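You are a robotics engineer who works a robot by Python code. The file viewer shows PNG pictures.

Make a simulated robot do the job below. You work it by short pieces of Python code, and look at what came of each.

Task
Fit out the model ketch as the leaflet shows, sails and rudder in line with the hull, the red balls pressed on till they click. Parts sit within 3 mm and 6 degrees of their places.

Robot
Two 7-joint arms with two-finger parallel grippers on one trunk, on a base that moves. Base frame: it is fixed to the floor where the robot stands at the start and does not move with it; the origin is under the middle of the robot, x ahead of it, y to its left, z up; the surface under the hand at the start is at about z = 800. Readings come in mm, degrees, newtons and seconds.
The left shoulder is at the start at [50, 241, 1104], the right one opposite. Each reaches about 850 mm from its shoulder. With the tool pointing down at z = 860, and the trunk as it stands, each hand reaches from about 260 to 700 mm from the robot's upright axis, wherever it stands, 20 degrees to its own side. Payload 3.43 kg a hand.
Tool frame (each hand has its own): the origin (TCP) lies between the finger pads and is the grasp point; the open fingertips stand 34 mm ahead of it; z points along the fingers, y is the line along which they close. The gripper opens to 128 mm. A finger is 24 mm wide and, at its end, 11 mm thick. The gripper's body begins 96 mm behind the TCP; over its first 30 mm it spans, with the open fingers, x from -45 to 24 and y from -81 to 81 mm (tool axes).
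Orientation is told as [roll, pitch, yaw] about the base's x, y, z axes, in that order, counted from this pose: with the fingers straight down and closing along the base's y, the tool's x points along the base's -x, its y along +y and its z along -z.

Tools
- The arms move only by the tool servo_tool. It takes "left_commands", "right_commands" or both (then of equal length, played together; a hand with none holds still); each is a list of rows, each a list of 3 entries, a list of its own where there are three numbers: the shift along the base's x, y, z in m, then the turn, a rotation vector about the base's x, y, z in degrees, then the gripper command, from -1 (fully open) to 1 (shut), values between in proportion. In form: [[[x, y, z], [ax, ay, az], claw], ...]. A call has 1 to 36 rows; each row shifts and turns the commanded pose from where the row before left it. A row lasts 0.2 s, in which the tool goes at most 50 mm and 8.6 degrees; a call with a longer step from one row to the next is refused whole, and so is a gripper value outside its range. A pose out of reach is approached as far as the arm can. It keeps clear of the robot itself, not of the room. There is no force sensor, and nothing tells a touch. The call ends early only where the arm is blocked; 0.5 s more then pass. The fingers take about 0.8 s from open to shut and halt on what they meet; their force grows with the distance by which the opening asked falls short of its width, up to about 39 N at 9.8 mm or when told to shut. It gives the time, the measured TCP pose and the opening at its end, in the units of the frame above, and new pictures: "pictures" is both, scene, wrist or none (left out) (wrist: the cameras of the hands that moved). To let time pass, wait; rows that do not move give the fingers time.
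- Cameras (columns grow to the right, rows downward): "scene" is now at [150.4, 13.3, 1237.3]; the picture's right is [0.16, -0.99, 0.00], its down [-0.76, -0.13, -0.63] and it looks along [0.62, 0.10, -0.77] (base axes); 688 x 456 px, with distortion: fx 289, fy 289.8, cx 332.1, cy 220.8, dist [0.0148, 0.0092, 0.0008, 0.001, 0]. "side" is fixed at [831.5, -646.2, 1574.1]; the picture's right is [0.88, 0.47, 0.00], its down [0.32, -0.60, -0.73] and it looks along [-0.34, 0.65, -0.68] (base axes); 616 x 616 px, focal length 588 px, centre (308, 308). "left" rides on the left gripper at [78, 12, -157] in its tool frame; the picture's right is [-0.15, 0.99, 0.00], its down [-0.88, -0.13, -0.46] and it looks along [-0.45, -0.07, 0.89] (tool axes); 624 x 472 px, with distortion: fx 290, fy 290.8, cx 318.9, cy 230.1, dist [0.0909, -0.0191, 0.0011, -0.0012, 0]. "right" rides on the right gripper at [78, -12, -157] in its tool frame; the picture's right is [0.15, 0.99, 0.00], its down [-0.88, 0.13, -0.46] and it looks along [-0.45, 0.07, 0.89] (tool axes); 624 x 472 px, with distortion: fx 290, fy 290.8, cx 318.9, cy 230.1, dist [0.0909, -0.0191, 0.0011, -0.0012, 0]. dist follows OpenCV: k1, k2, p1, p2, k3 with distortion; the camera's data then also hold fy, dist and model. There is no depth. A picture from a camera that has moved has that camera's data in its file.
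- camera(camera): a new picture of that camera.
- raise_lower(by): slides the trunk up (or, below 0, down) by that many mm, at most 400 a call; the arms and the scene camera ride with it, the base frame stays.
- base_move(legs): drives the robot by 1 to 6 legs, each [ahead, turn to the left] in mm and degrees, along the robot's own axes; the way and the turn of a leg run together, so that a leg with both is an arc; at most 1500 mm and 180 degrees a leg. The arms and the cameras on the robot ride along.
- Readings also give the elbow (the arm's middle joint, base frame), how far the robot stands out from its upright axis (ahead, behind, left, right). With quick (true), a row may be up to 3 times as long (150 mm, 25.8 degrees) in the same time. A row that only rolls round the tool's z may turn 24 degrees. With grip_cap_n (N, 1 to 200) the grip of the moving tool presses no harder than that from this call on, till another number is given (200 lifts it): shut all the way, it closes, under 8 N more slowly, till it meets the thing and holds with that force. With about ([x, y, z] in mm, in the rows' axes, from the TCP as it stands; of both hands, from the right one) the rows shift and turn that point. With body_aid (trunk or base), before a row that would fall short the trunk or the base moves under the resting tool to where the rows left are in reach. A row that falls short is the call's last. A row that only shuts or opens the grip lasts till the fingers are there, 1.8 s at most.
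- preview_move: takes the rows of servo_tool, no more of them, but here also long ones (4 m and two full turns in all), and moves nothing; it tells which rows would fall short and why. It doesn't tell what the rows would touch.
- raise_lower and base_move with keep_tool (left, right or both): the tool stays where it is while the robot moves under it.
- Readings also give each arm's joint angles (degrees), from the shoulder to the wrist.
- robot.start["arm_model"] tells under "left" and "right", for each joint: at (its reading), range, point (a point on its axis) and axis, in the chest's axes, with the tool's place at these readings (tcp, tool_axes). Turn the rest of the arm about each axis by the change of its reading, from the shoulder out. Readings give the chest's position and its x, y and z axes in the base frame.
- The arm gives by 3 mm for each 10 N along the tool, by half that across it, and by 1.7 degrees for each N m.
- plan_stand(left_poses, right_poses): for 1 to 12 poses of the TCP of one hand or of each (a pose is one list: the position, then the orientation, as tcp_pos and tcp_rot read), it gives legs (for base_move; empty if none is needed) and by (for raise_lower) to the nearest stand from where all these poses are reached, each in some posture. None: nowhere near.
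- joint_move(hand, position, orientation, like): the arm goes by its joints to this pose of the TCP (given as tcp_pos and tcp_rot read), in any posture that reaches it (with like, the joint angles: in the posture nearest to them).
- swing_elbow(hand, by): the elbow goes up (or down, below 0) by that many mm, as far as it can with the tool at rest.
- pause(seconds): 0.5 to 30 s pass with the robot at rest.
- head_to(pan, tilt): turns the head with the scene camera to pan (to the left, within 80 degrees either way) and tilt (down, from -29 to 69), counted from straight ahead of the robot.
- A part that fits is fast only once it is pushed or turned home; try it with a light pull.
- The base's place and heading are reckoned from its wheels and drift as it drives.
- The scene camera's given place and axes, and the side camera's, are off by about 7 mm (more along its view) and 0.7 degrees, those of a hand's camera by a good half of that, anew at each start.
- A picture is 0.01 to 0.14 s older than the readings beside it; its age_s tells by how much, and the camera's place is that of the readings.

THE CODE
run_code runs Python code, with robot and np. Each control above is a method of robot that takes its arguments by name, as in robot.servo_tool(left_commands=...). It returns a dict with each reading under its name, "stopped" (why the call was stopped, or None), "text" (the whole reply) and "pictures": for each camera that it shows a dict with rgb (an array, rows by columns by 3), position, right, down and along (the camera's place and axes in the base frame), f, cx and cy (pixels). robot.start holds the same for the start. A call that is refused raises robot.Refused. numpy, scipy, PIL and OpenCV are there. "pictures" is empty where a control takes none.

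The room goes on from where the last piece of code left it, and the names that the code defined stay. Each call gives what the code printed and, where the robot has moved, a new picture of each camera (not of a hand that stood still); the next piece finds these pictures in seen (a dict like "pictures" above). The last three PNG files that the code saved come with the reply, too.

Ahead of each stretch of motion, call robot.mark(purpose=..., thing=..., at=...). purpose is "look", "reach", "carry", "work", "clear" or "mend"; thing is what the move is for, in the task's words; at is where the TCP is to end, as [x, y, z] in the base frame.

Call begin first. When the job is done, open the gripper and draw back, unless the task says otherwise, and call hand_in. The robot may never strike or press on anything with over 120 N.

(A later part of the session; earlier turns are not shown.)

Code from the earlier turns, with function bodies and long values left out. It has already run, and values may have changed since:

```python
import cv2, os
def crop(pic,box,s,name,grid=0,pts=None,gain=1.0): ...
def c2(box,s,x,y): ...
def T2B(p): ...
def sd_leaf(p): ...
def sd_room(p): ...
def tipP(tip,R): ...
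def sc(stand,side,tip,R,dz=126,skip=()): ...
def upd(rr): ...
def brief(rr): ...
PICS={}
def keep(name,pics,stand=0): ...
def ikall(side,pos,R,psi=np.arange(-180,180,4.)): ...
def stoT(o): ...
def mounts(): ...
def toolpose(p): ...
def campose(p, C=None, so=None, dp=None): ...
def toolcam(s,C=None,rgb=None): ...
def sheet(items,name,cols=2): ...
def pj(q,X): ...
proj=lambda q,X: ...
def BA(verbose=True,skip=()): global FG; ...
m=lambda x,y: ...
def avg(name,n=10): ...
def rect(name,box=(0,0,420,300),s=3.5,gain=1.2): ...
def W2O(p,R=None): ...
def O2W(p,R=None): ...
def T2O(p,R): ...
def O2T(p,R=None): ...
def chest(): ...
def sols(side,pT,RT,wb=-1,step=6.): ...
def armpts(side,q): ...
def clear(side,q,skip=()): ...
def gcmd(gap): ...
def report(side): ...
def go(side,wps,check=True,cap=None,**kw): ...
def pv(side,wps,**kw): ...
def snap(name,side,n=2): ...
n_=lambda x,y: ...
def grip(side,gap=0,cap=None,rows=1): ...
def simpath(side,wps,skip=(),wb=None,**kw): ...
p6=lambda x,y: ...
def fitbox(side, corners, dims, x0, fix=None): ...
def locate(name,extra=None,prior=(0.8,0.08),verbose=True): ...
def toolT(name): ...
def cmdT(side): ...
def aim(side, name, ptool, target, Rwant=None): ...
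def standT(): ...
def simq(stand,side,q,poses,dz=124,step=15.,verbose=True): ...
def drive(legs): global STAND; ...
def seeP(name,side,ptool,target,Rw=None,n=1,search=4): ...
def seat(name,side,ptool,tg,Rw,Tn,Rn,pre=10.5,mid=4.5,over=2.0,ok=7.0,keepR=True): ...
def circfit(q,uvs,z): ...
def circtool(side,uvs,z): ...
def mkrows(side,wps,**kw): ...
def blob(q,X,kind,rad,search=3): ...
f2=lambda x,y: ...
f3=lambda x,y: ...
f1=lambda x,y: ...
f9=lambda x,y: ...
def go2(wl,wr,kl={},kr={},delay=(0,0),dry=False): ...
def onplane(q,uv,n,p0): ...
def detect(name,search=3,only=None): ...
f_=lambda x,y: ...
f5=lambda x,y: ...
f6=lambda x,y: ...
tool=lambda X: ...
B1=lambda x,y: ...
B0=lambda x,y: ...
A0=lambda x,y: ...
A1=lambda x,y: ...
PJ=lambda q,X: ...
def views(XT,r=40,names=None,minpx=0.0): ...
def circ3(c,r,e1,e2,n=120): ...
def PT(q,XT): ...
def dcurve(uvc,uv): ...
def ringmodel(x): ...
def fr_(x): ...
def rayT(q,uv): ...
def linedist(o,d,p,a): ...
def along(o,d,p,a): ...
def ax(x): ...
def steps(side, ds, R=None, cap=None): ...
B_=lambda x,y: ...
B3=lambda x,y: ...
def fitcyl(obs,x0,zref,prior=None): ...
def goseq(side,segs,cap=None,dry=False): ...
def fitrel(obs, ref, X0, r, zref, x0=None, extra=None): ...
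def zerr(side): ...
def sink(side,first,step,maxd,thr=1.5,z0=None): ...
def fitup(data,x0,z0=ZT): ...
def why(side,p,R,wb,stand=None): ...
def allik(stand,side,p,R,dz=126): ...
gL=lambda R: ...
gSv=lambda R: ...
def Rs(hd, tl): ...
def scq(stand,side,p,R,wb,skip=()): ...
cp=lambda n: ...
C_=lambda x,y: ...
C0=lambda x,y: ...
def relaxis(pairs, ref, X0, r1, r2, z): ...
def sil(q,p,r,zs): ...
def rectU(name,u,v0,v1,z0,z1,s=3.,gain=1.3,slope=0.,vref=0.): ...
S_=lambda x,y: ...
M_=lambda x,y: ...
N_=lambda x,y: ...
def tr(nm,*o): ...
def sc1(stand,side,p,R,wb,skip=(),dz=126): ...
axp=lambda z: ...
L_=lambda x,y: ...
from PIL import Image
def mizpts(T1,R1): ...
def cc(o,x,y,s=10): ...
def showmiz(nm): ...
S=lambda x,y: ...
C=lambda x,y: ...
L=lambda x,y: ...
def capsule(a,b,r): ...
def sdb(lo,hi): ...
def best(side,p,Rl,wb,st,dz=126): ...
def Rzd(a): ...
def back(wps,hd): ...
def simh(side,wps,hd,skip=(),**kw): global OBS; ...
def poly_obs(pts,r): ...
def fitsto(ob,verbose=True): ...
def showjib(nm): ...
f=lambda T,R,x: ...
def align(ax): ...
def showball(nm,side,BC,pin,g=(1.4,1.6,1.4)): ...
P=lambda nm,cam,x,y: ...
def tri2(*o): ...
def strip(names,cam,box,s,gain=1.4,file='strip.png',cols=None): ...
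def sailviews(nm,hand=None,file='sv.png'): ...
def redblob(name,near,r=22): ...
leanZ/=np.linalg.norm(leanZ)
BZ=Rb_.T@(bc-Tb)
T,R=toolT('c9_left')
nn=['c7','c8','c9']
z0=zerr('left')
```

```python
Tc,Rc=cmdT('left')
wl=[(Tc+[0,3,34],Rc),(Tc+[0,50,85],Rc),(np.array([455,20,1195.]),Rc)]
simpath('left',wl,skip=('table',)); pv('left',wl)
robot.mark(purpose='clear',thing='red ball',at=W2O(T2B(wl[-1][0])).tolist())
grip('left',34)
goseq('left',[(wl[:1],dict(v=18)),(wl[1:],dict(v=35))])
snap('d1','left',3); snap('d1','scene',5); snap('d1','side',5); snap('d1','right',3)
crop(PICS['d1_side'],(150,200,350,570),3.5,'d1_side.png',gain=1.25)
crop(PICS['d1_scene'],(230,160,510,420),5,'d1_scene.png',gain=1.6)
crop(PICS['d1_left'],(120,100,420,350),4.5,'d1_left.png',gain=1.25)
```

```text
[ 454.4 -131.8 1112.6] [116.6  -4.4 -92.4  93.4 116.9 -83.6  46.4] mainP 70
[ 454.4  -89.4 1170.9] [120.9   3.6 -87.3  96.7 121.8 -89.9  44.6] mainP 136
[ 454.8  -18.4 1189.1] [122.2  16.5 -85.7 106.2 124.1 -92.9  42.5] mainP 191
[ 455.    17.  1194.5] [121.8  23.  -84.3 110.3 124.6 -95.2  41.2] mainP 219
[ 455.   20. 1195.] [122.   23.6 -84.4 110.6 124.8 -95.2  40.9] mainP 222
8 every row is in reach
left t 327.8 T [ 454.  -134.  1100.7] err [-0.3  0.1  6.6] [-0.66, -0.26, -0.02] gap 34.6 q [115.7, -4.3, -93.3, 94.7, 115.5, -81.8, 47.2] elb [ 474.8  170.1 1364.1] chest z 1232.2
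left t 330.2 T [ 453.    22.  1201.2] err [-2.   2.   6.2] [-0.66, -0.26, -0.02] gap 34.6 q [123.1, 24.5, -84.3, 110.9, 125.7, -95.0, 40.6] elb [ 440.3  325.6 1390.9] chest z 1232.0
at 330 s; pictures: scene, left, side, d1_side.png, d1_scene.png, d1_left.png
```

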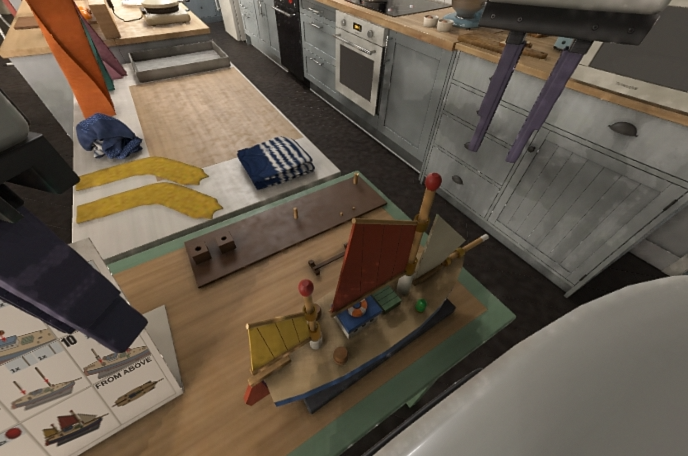

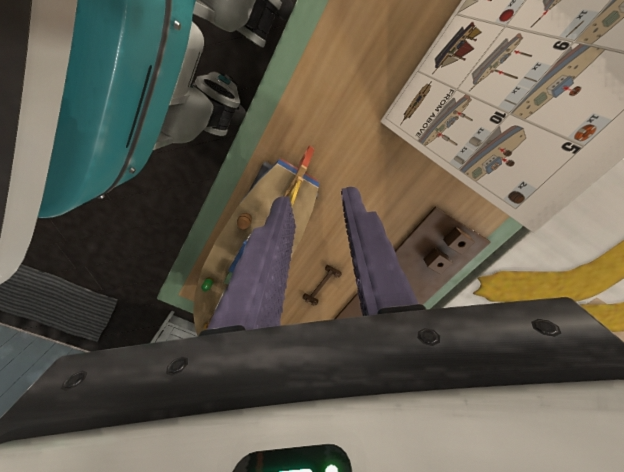

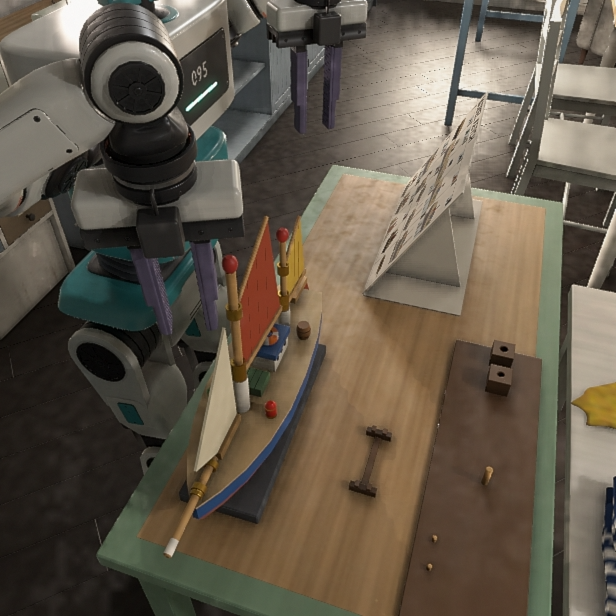

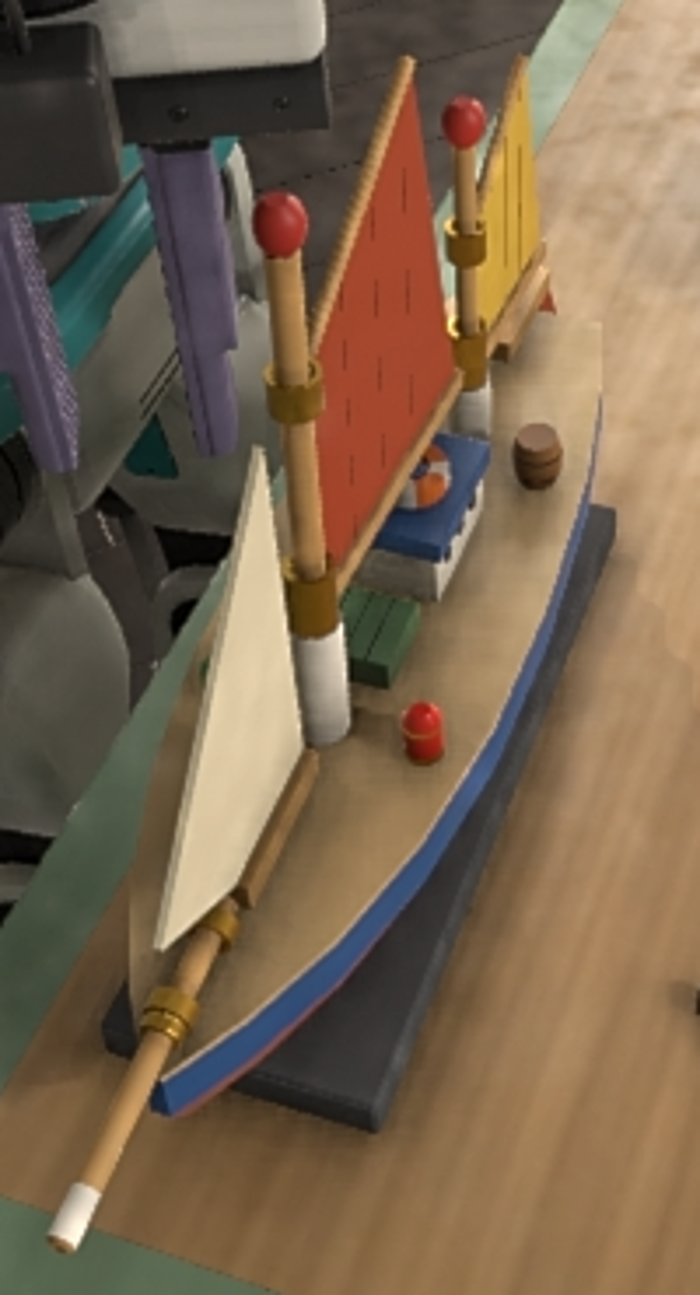

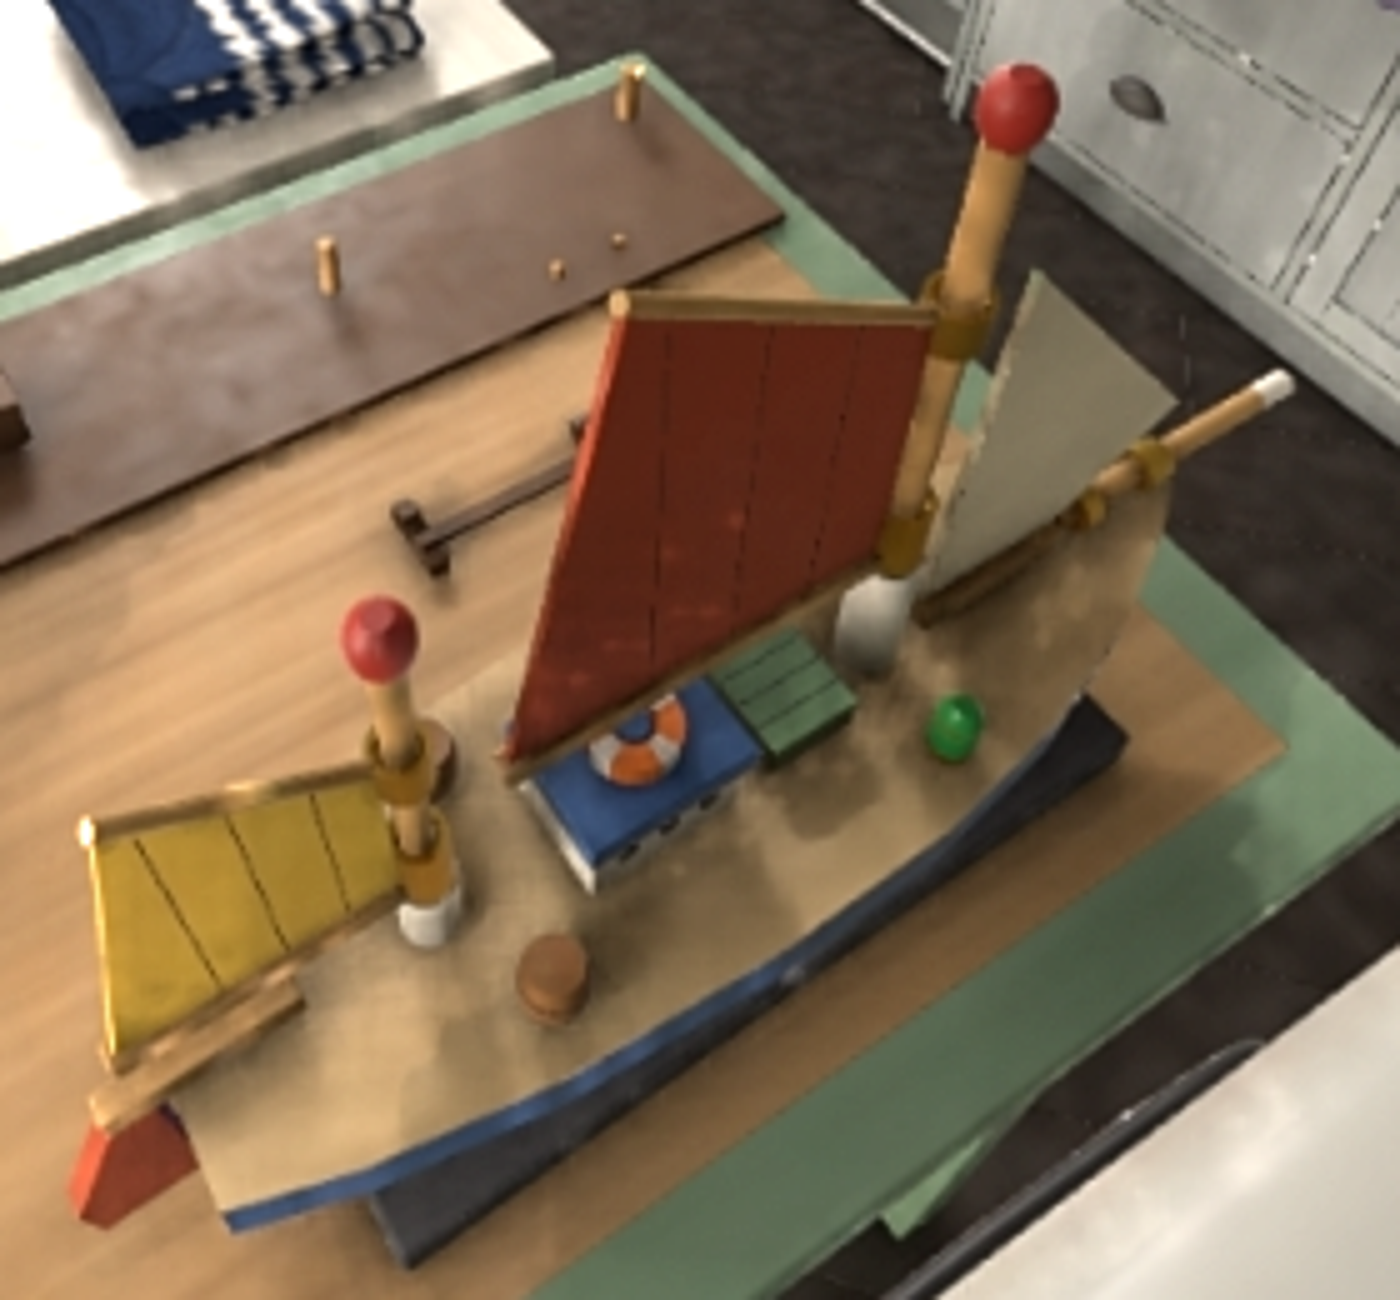

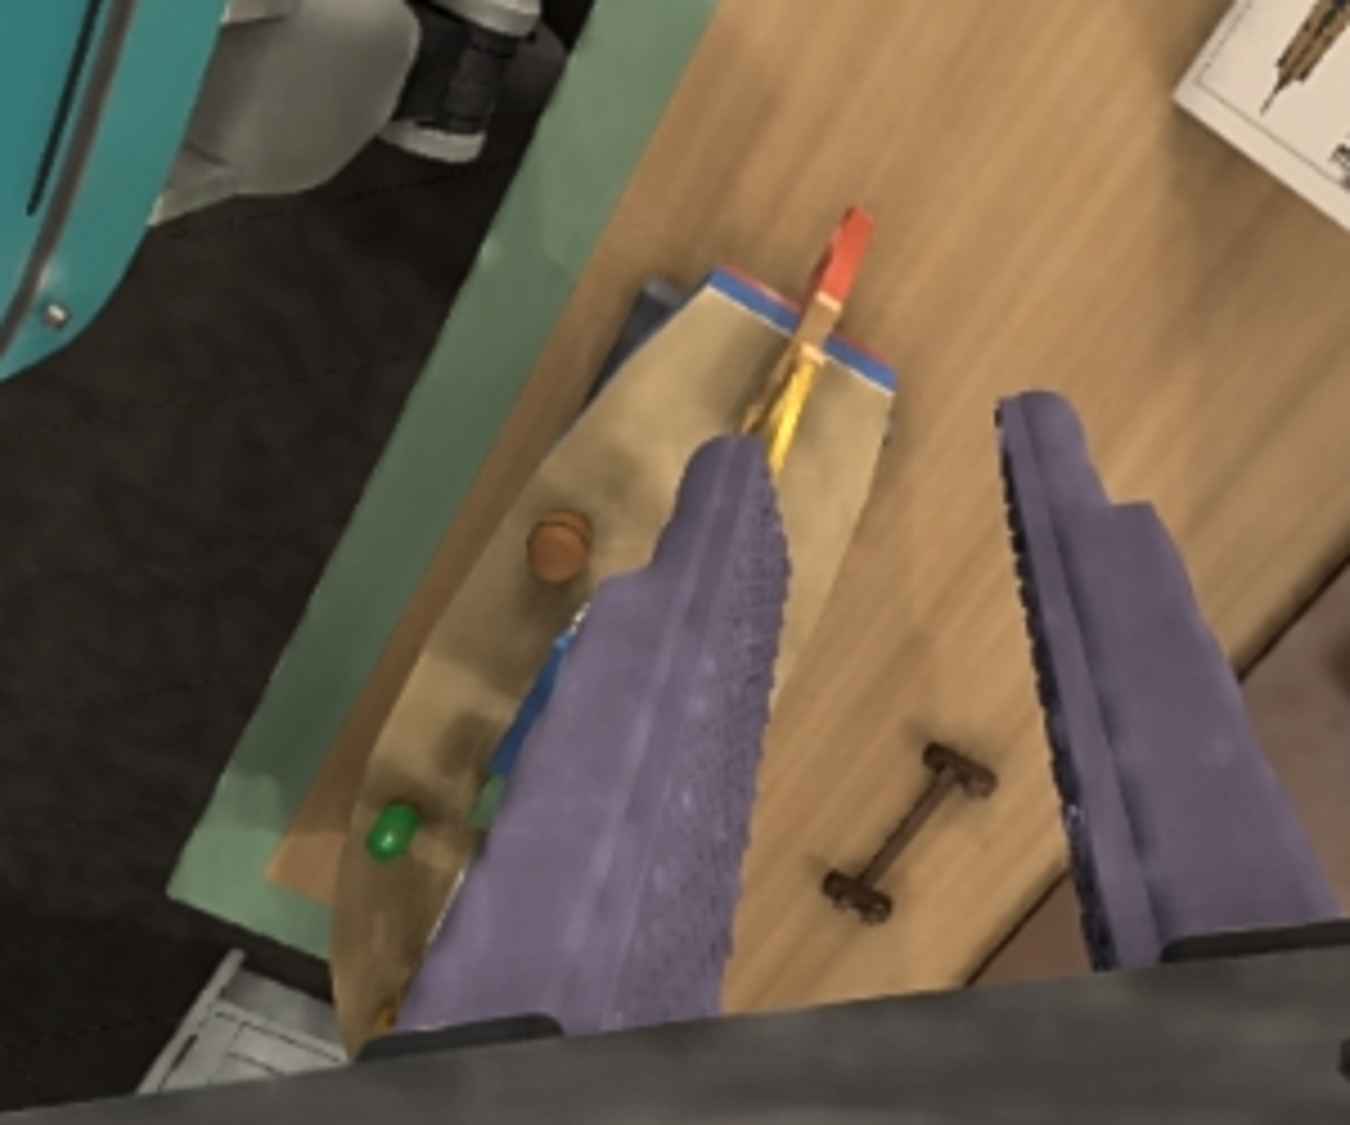

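```python
S=lambda x,y:('d1_side',c2((150,200),3.5,x,y)); C=lambda x,y:('d1_scene',c2((230,160),5,x,y)); L=lambda x,y:('d1_left',c2((120,100),4.5,x,y))
cl=lambda v:454.0+(v+139.55)*(454.75-454.0)/(-319.45+139.55)
res={}
for k,obs,piv in [('main peak',(S(407,63),C(621,304)),-313),('main boom',(S(457,377),C(506,764)),-317),('miz peak',(S(523,62),C(88,832)),-136),('miz boom',(S(541,247),C(109,1057),L(812,352)),-139),
              ('ball M',(S(280,225),C(1017,108)),None),('ball Z',(S(464,122),C(380,638)),None),('jib top',(S(259,449),C(1036,270)),None),('jib tack',(S(160,946),C(1178,403)),None)]:
    X,e=tri2(*obs); res[k]=X
    print(k,np.round(X,1),np.round(e,1),'off line %.1f'%(X[0]-cl(X[1])), '' if piv is None else 'angle %.1f'%np.degrees(np.arctan2(X[0]-cl(X[1]),X[1]-piv)))
upd(robot.pause(seconds=8))
snap('d2','side',5); snap('d2','scene',5); snap('d2','left',3); snap('d2','right',3)
ims=[]
for n in ['y6','b9','d1','d2']:
    crop(PICS[n+'_side'],(245,205,315,345),6,'t.png',gain=1.25); ims.append(Image.open('t.png').copy())
sheet(ims,'s1.png',4)
ims=[]
for n in ['j0','d1','d2']:
    crop(PICS[n+'_side'],(155,430,245,565),6,'t.png',gain=1.25); ims.append(Image.open('t.png').copy())
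sheet(ims,'s2.png',3)
crop(PICS['d2_left'],(265,135,335,215),12,'s3.png',gain=1.2,pts=PT(cp('d2_left'),np.array([[cl(v),v,z] for v,z in [(-26,930),(0,880),(5,840),(-50,905)]])))
```

```text
main peak [ 458.6 -200.9 1148.6] [0.2 0.2] off line 4.3 angle 2.2
main boom [ 460.1 -171.   966.9] [1. 1.] off line 6.0 angle 2.3
miz peak [ 456.2  -62.  1059.1] [0. 0.] off line 2.5 angle 2.0
miz boom [456.4 -40.8 937.8] [0.5 0.6 1. ] off line 2.8 angle 1.7
ball M [ 456.1 -310.6 1156.2] [0.5 0.5] off line 1.4 
ball Z [ 455.  -135.5 1076.8] [0.2 0.2] off line 1.1 
jib top [ 456.  -343.2 1084.9] [0.1 0.1] off line 1.2 
jib tack [ 454.7 -458.8  955.5] [1.4 1.4] off line -0.7
at 338 s; pictures: scene, side, t.png, s2.png, s3.png
```

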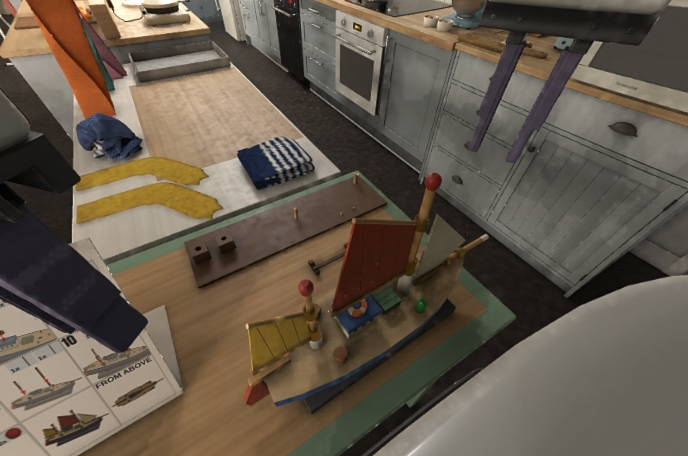

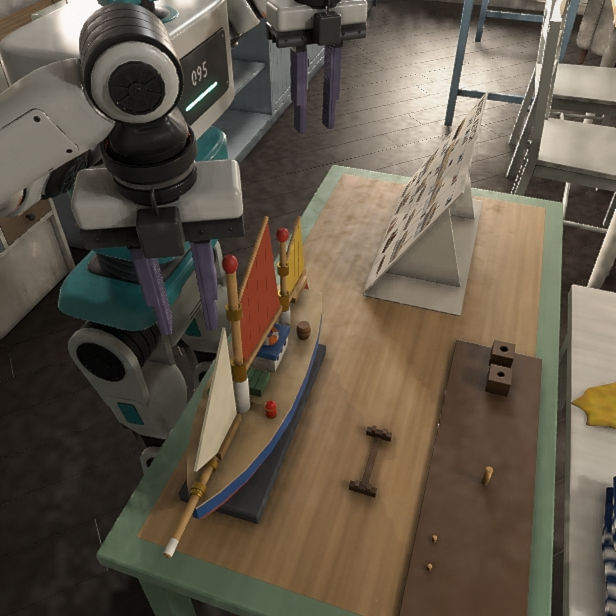

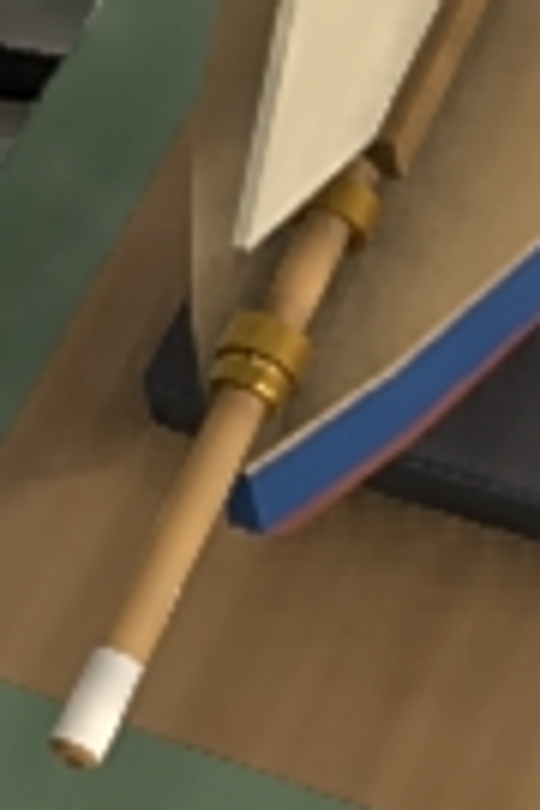

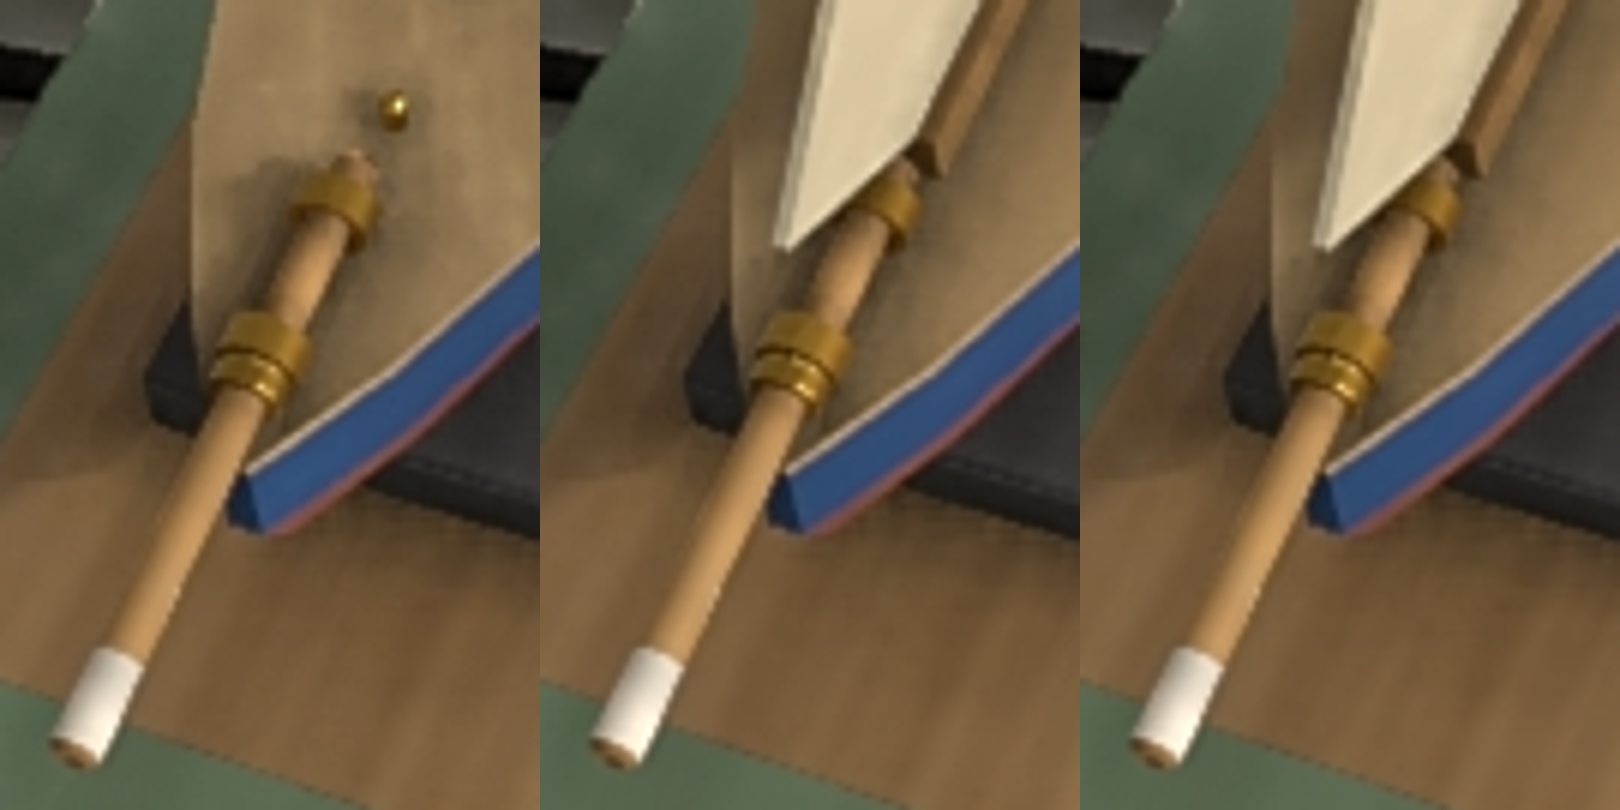

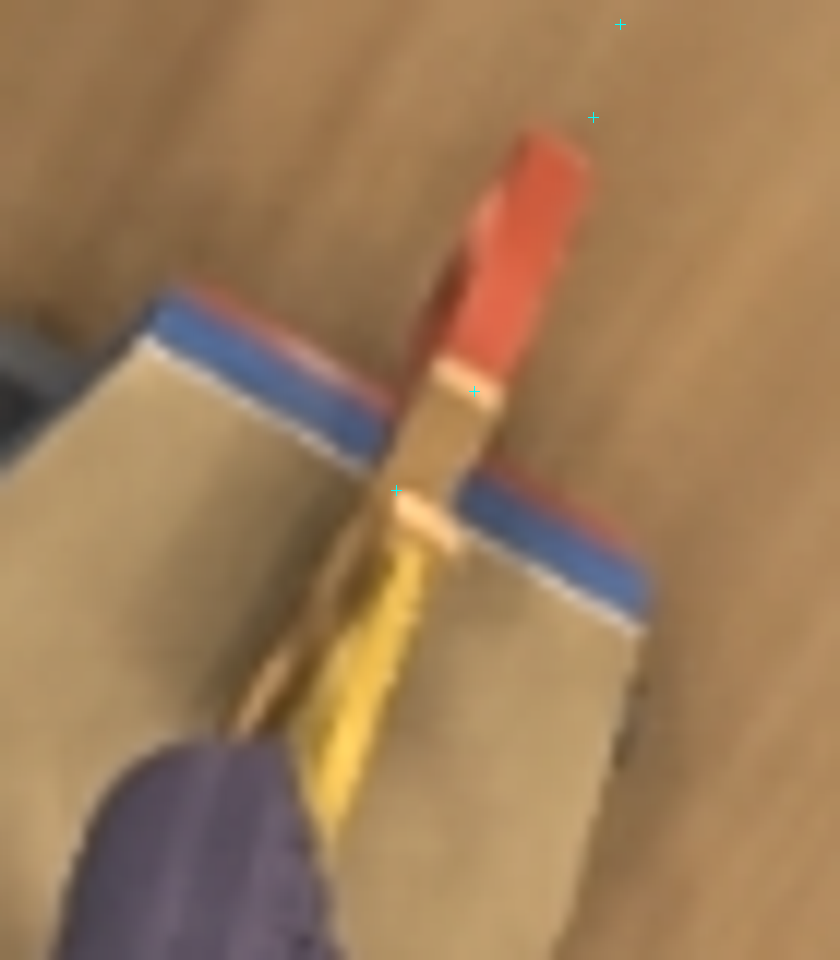

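View /tmp/s1.png

```text
The path /tmp/s1.png does not exist. Please provide a valid path.
```

```python
ims=[]
for n in ['b9','d1','d2']:
    crop(PICS[n+'_side'],(245,205,315,345),6,'t.png',gain=1.25); ims.append(Image.open('t.png').copy())
import os; os.remove('t.png')
sheet(ims,'s1.png',3)
a=np.asarray(PICS['d1_side']['rgb']).astype(float); b=np.asarray(PICS['d2_side']['rgb']).astype(float)
for nm,box in [('main peak',(255,210,275,240)),('main boom',(268,298,286,325)),('miz',(290,210,308,245))]:
    x0,y0,x1,y1=box
    g=lambda im:im[y0:y1,x0:x1].mean(2).astype(np.float32)
    print(nm,cv2.phaseCorrelate(g(a),g(b)))
# the leaflet's last panels, from the pictures taken on the way
crop(PICS['j0_left'],(360,0,560,200),5,'l1.png',gain=1.1)
crop(PICS['c3_left'],(420,100,624,320),5,'l2.png',gain=1.2)
```

```text
main peak ((0.019981150523255664, 0.006163557235540296), 1.0044908382495243)
main boom ((0.019413439834414348, 0.5152713329464067), 0.996746759539769)
miz ((-0.023051524660305134, 0.01340820203344606), 0.9978751154317532)
at 338 s; pictures: s1.png, l1.png, l2.png
```

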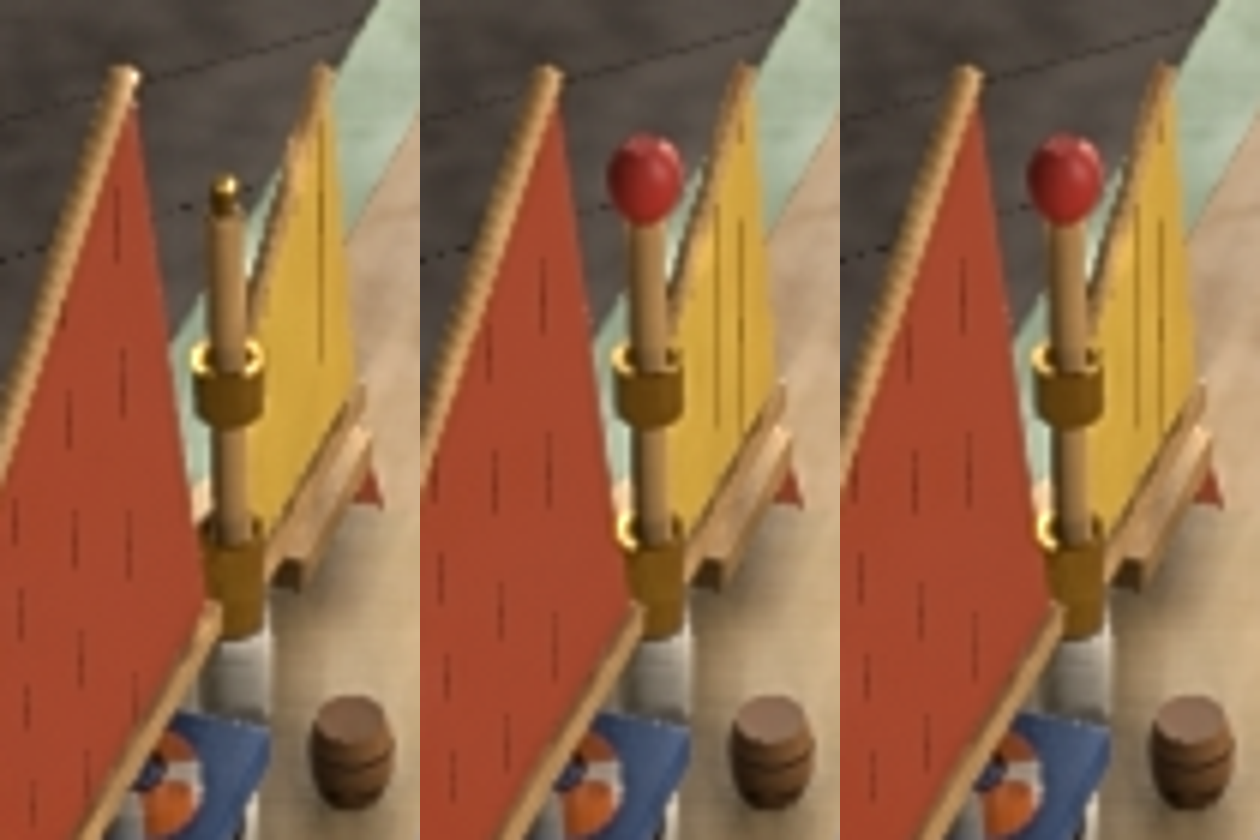

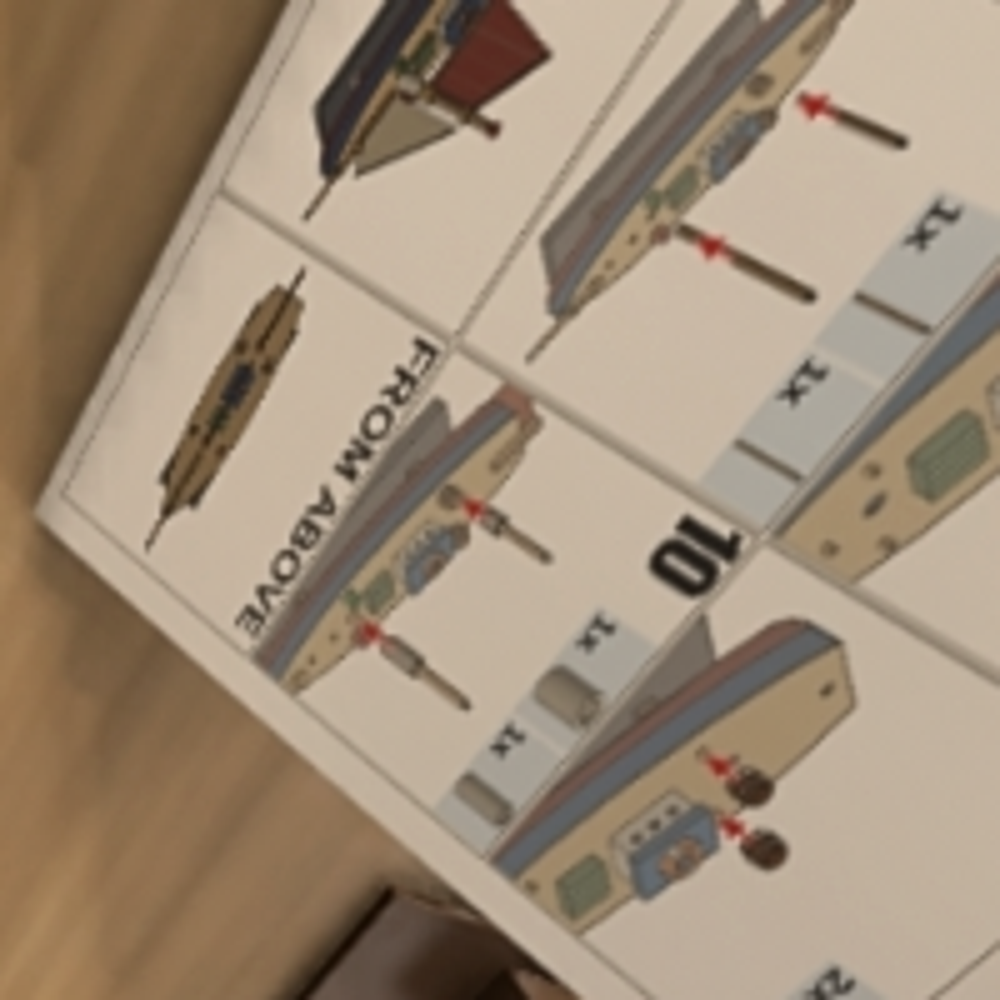

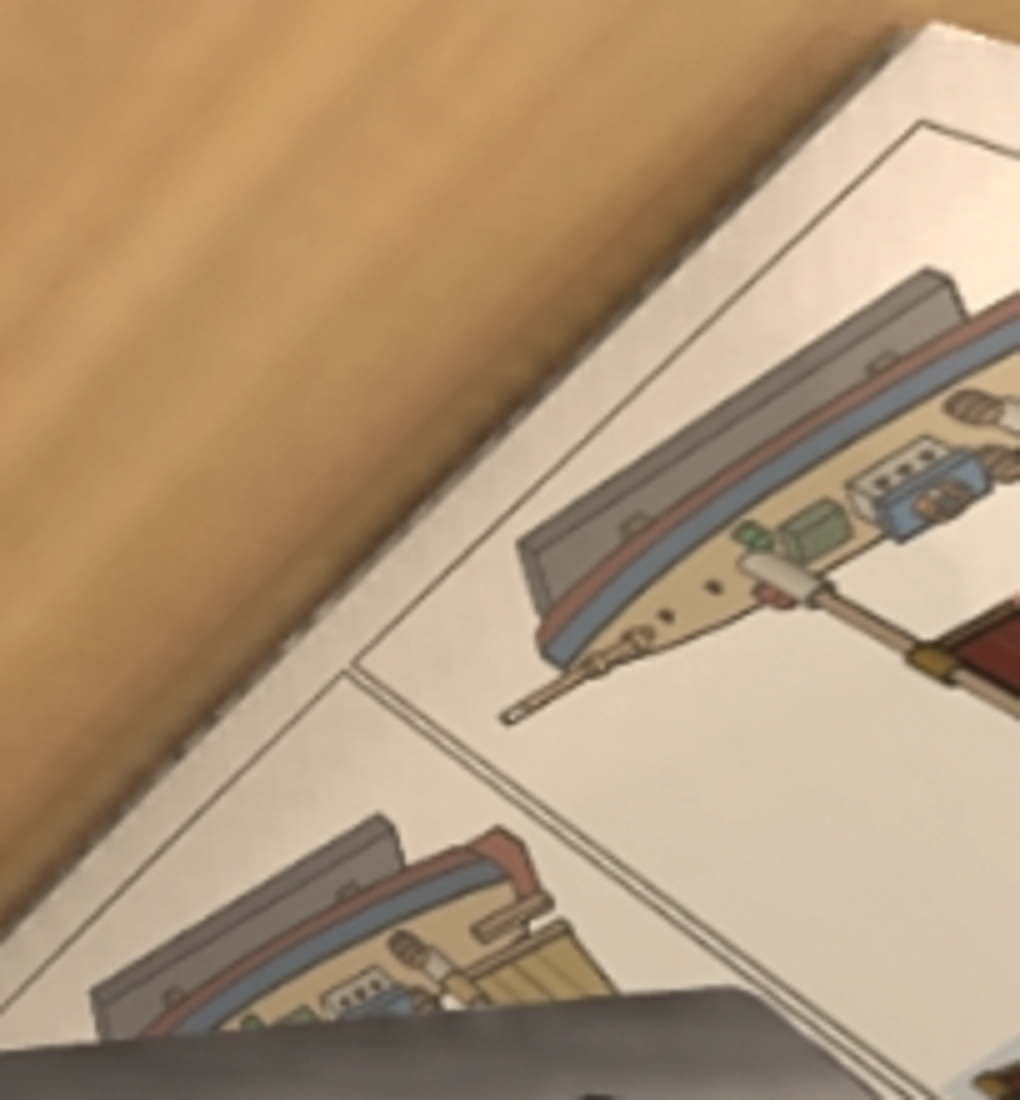

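```python
Tr_,Rr_=cmdT('right'); Tl_,Rl_=cmdT('left')
wr=[(np.array([530,-500,1185.]),Rr_)]
wl=[(Tl_+[0,45,0],Rl_)]
simpath('right',wr,skip=('table',)); pv('right',wr); pv('left',wl)
go2(wl,wr,kl=dict(v=15,gap=128),kr=dict(v=30,gap=128),dry=True)
```

```text
[ 468.2 -429.6 1186.7] [ 148.8   80.1 -118.2  108.3  -64.3  114.6  -82.6] mastM 163
[ 509.  -476.1 1185.6] [ 143.8   76.3 -118.6   94.8  -69.5  113.5  -94.8] mastM 203
[ 528.4 -498.1 1185. ] [ 140.3   74.  -117.5   87.5  -71.5  112.9 -100.5] mastM 218
[ 530. -500. 1185.] [ 139.7   73.8 -117.    86.8  -71.7  112.9 -101. ] mastM 220
6 every row is in reach
2 every row is in reach
6  every row is in reach
at 338 s; pictures: scene, side
```

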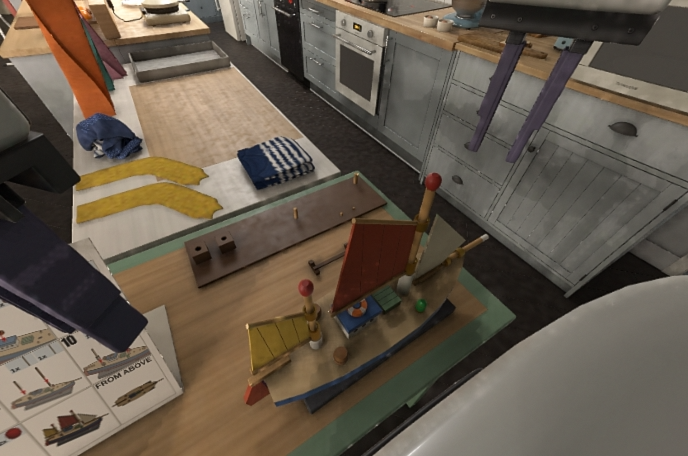

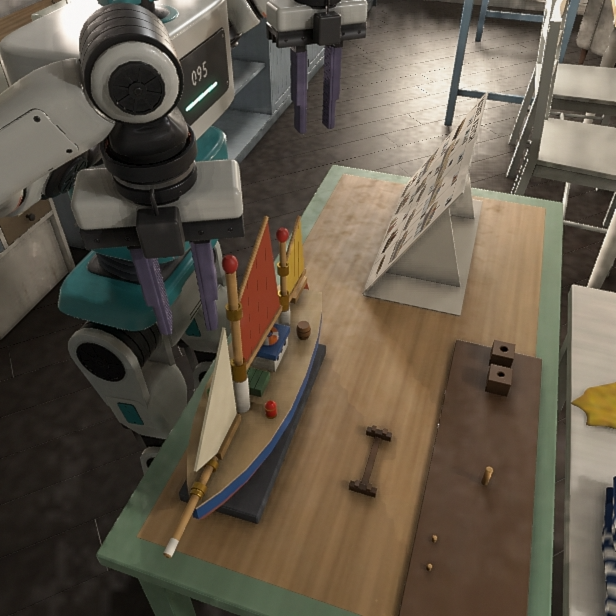

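```python
robot.mark(purpose='clear',thing='model ketch',at=W2O(T2B(wr[0][0])).tolist())
go2(wl,wr,kl=dict(v=10,gap=128),kr=dict(v=28,gap=128))
snap('e0','scene',4)
crop(PICS['e0_scene'],(230,160,510,420),4,'e0_scene.png',gain=1.6)
a=np.asarray(PICS['d2_scene']['rgb']).astype(float); b=np.asarray(PICS['e0_scene']['rgb']).astype(float)
for nm,(x0,y0,x1,y1) in [('main',(340,210,420,310)),('miz',(240,276,330,380))]:
    g=lambda im:im[y0:y1,x0:x1].mean(2).astype(np.float32)
    print(nm,cv2.phaseCorrelate(g(a),g(b)))
```

```text
left t 340.0 T [ 453.9   66.  1201.7] err [-1.   1.   6.7] [-0.82, -0.39, 0.08] gap 128.1 q [122.3, 32.8, -83.2, 115.5, 125.7, -97.5, 37.9] elb [ 427.1  366.2 1379.3] chest z 1232.5
right t 340.0 T [ 530.1 -500.  1190. ] err [ 0.1 -0.   5. ] [0.26, -0.1, 0.26] gap 128.0 q [142.2, 73.3, -119.9, 86.4, -70.7, 112.6, -101.6] elb [ 262.3 -557.1 1307.9] chest z 1232.5
main ((0.005456331733384445, 0.18148000188879365), 1.003421727180481)
miz ((0.25623715997787144, 0.040947080419726944), 0.9442263368716456)
at 340 s; pictures: scene, right, left, side, e0_scene.png
```

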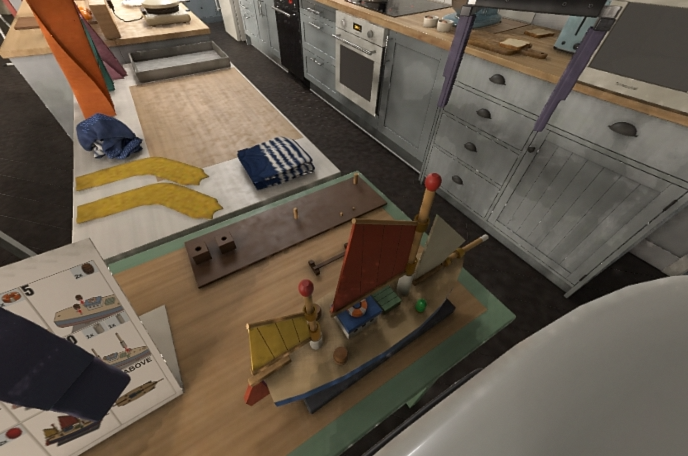

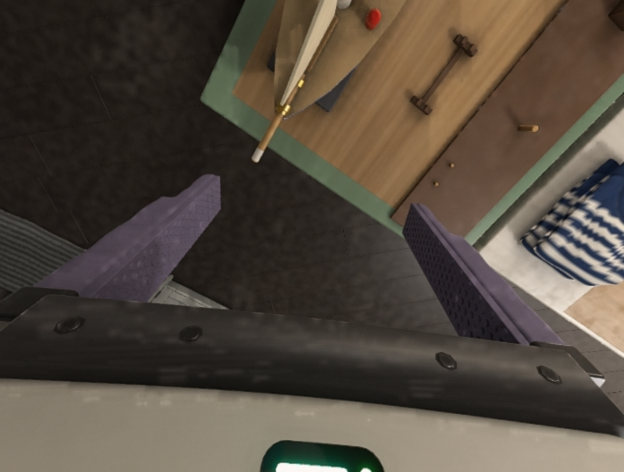

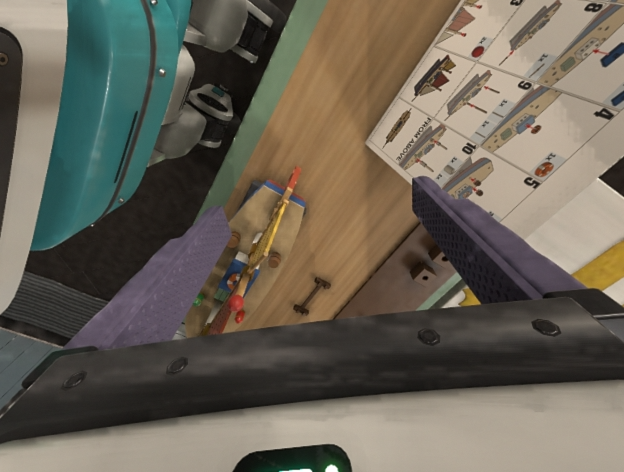

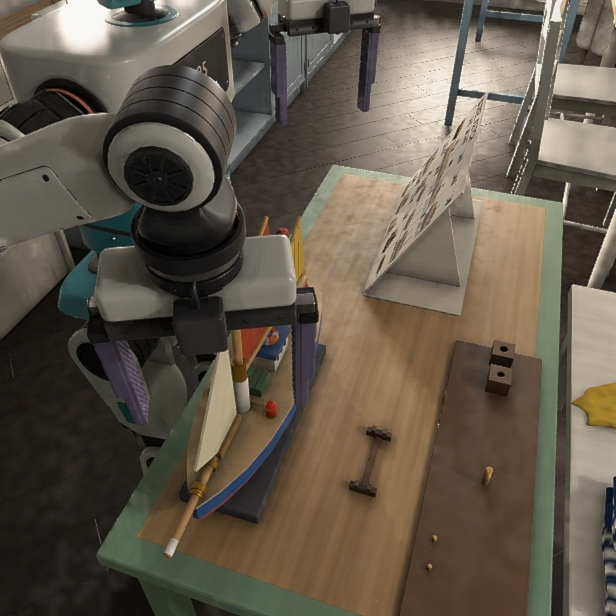

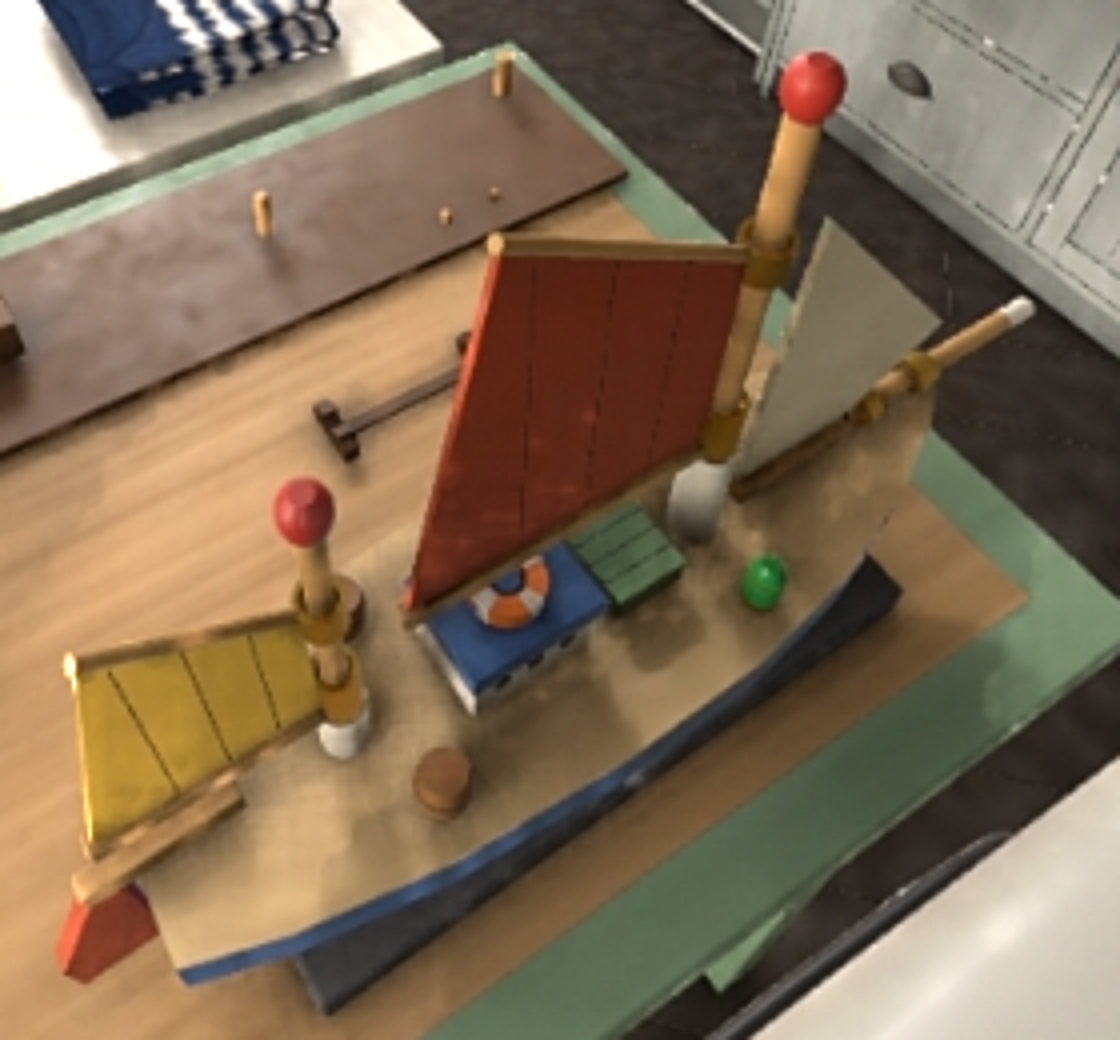

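Request:
hand_in()

```text
Handed in.
```

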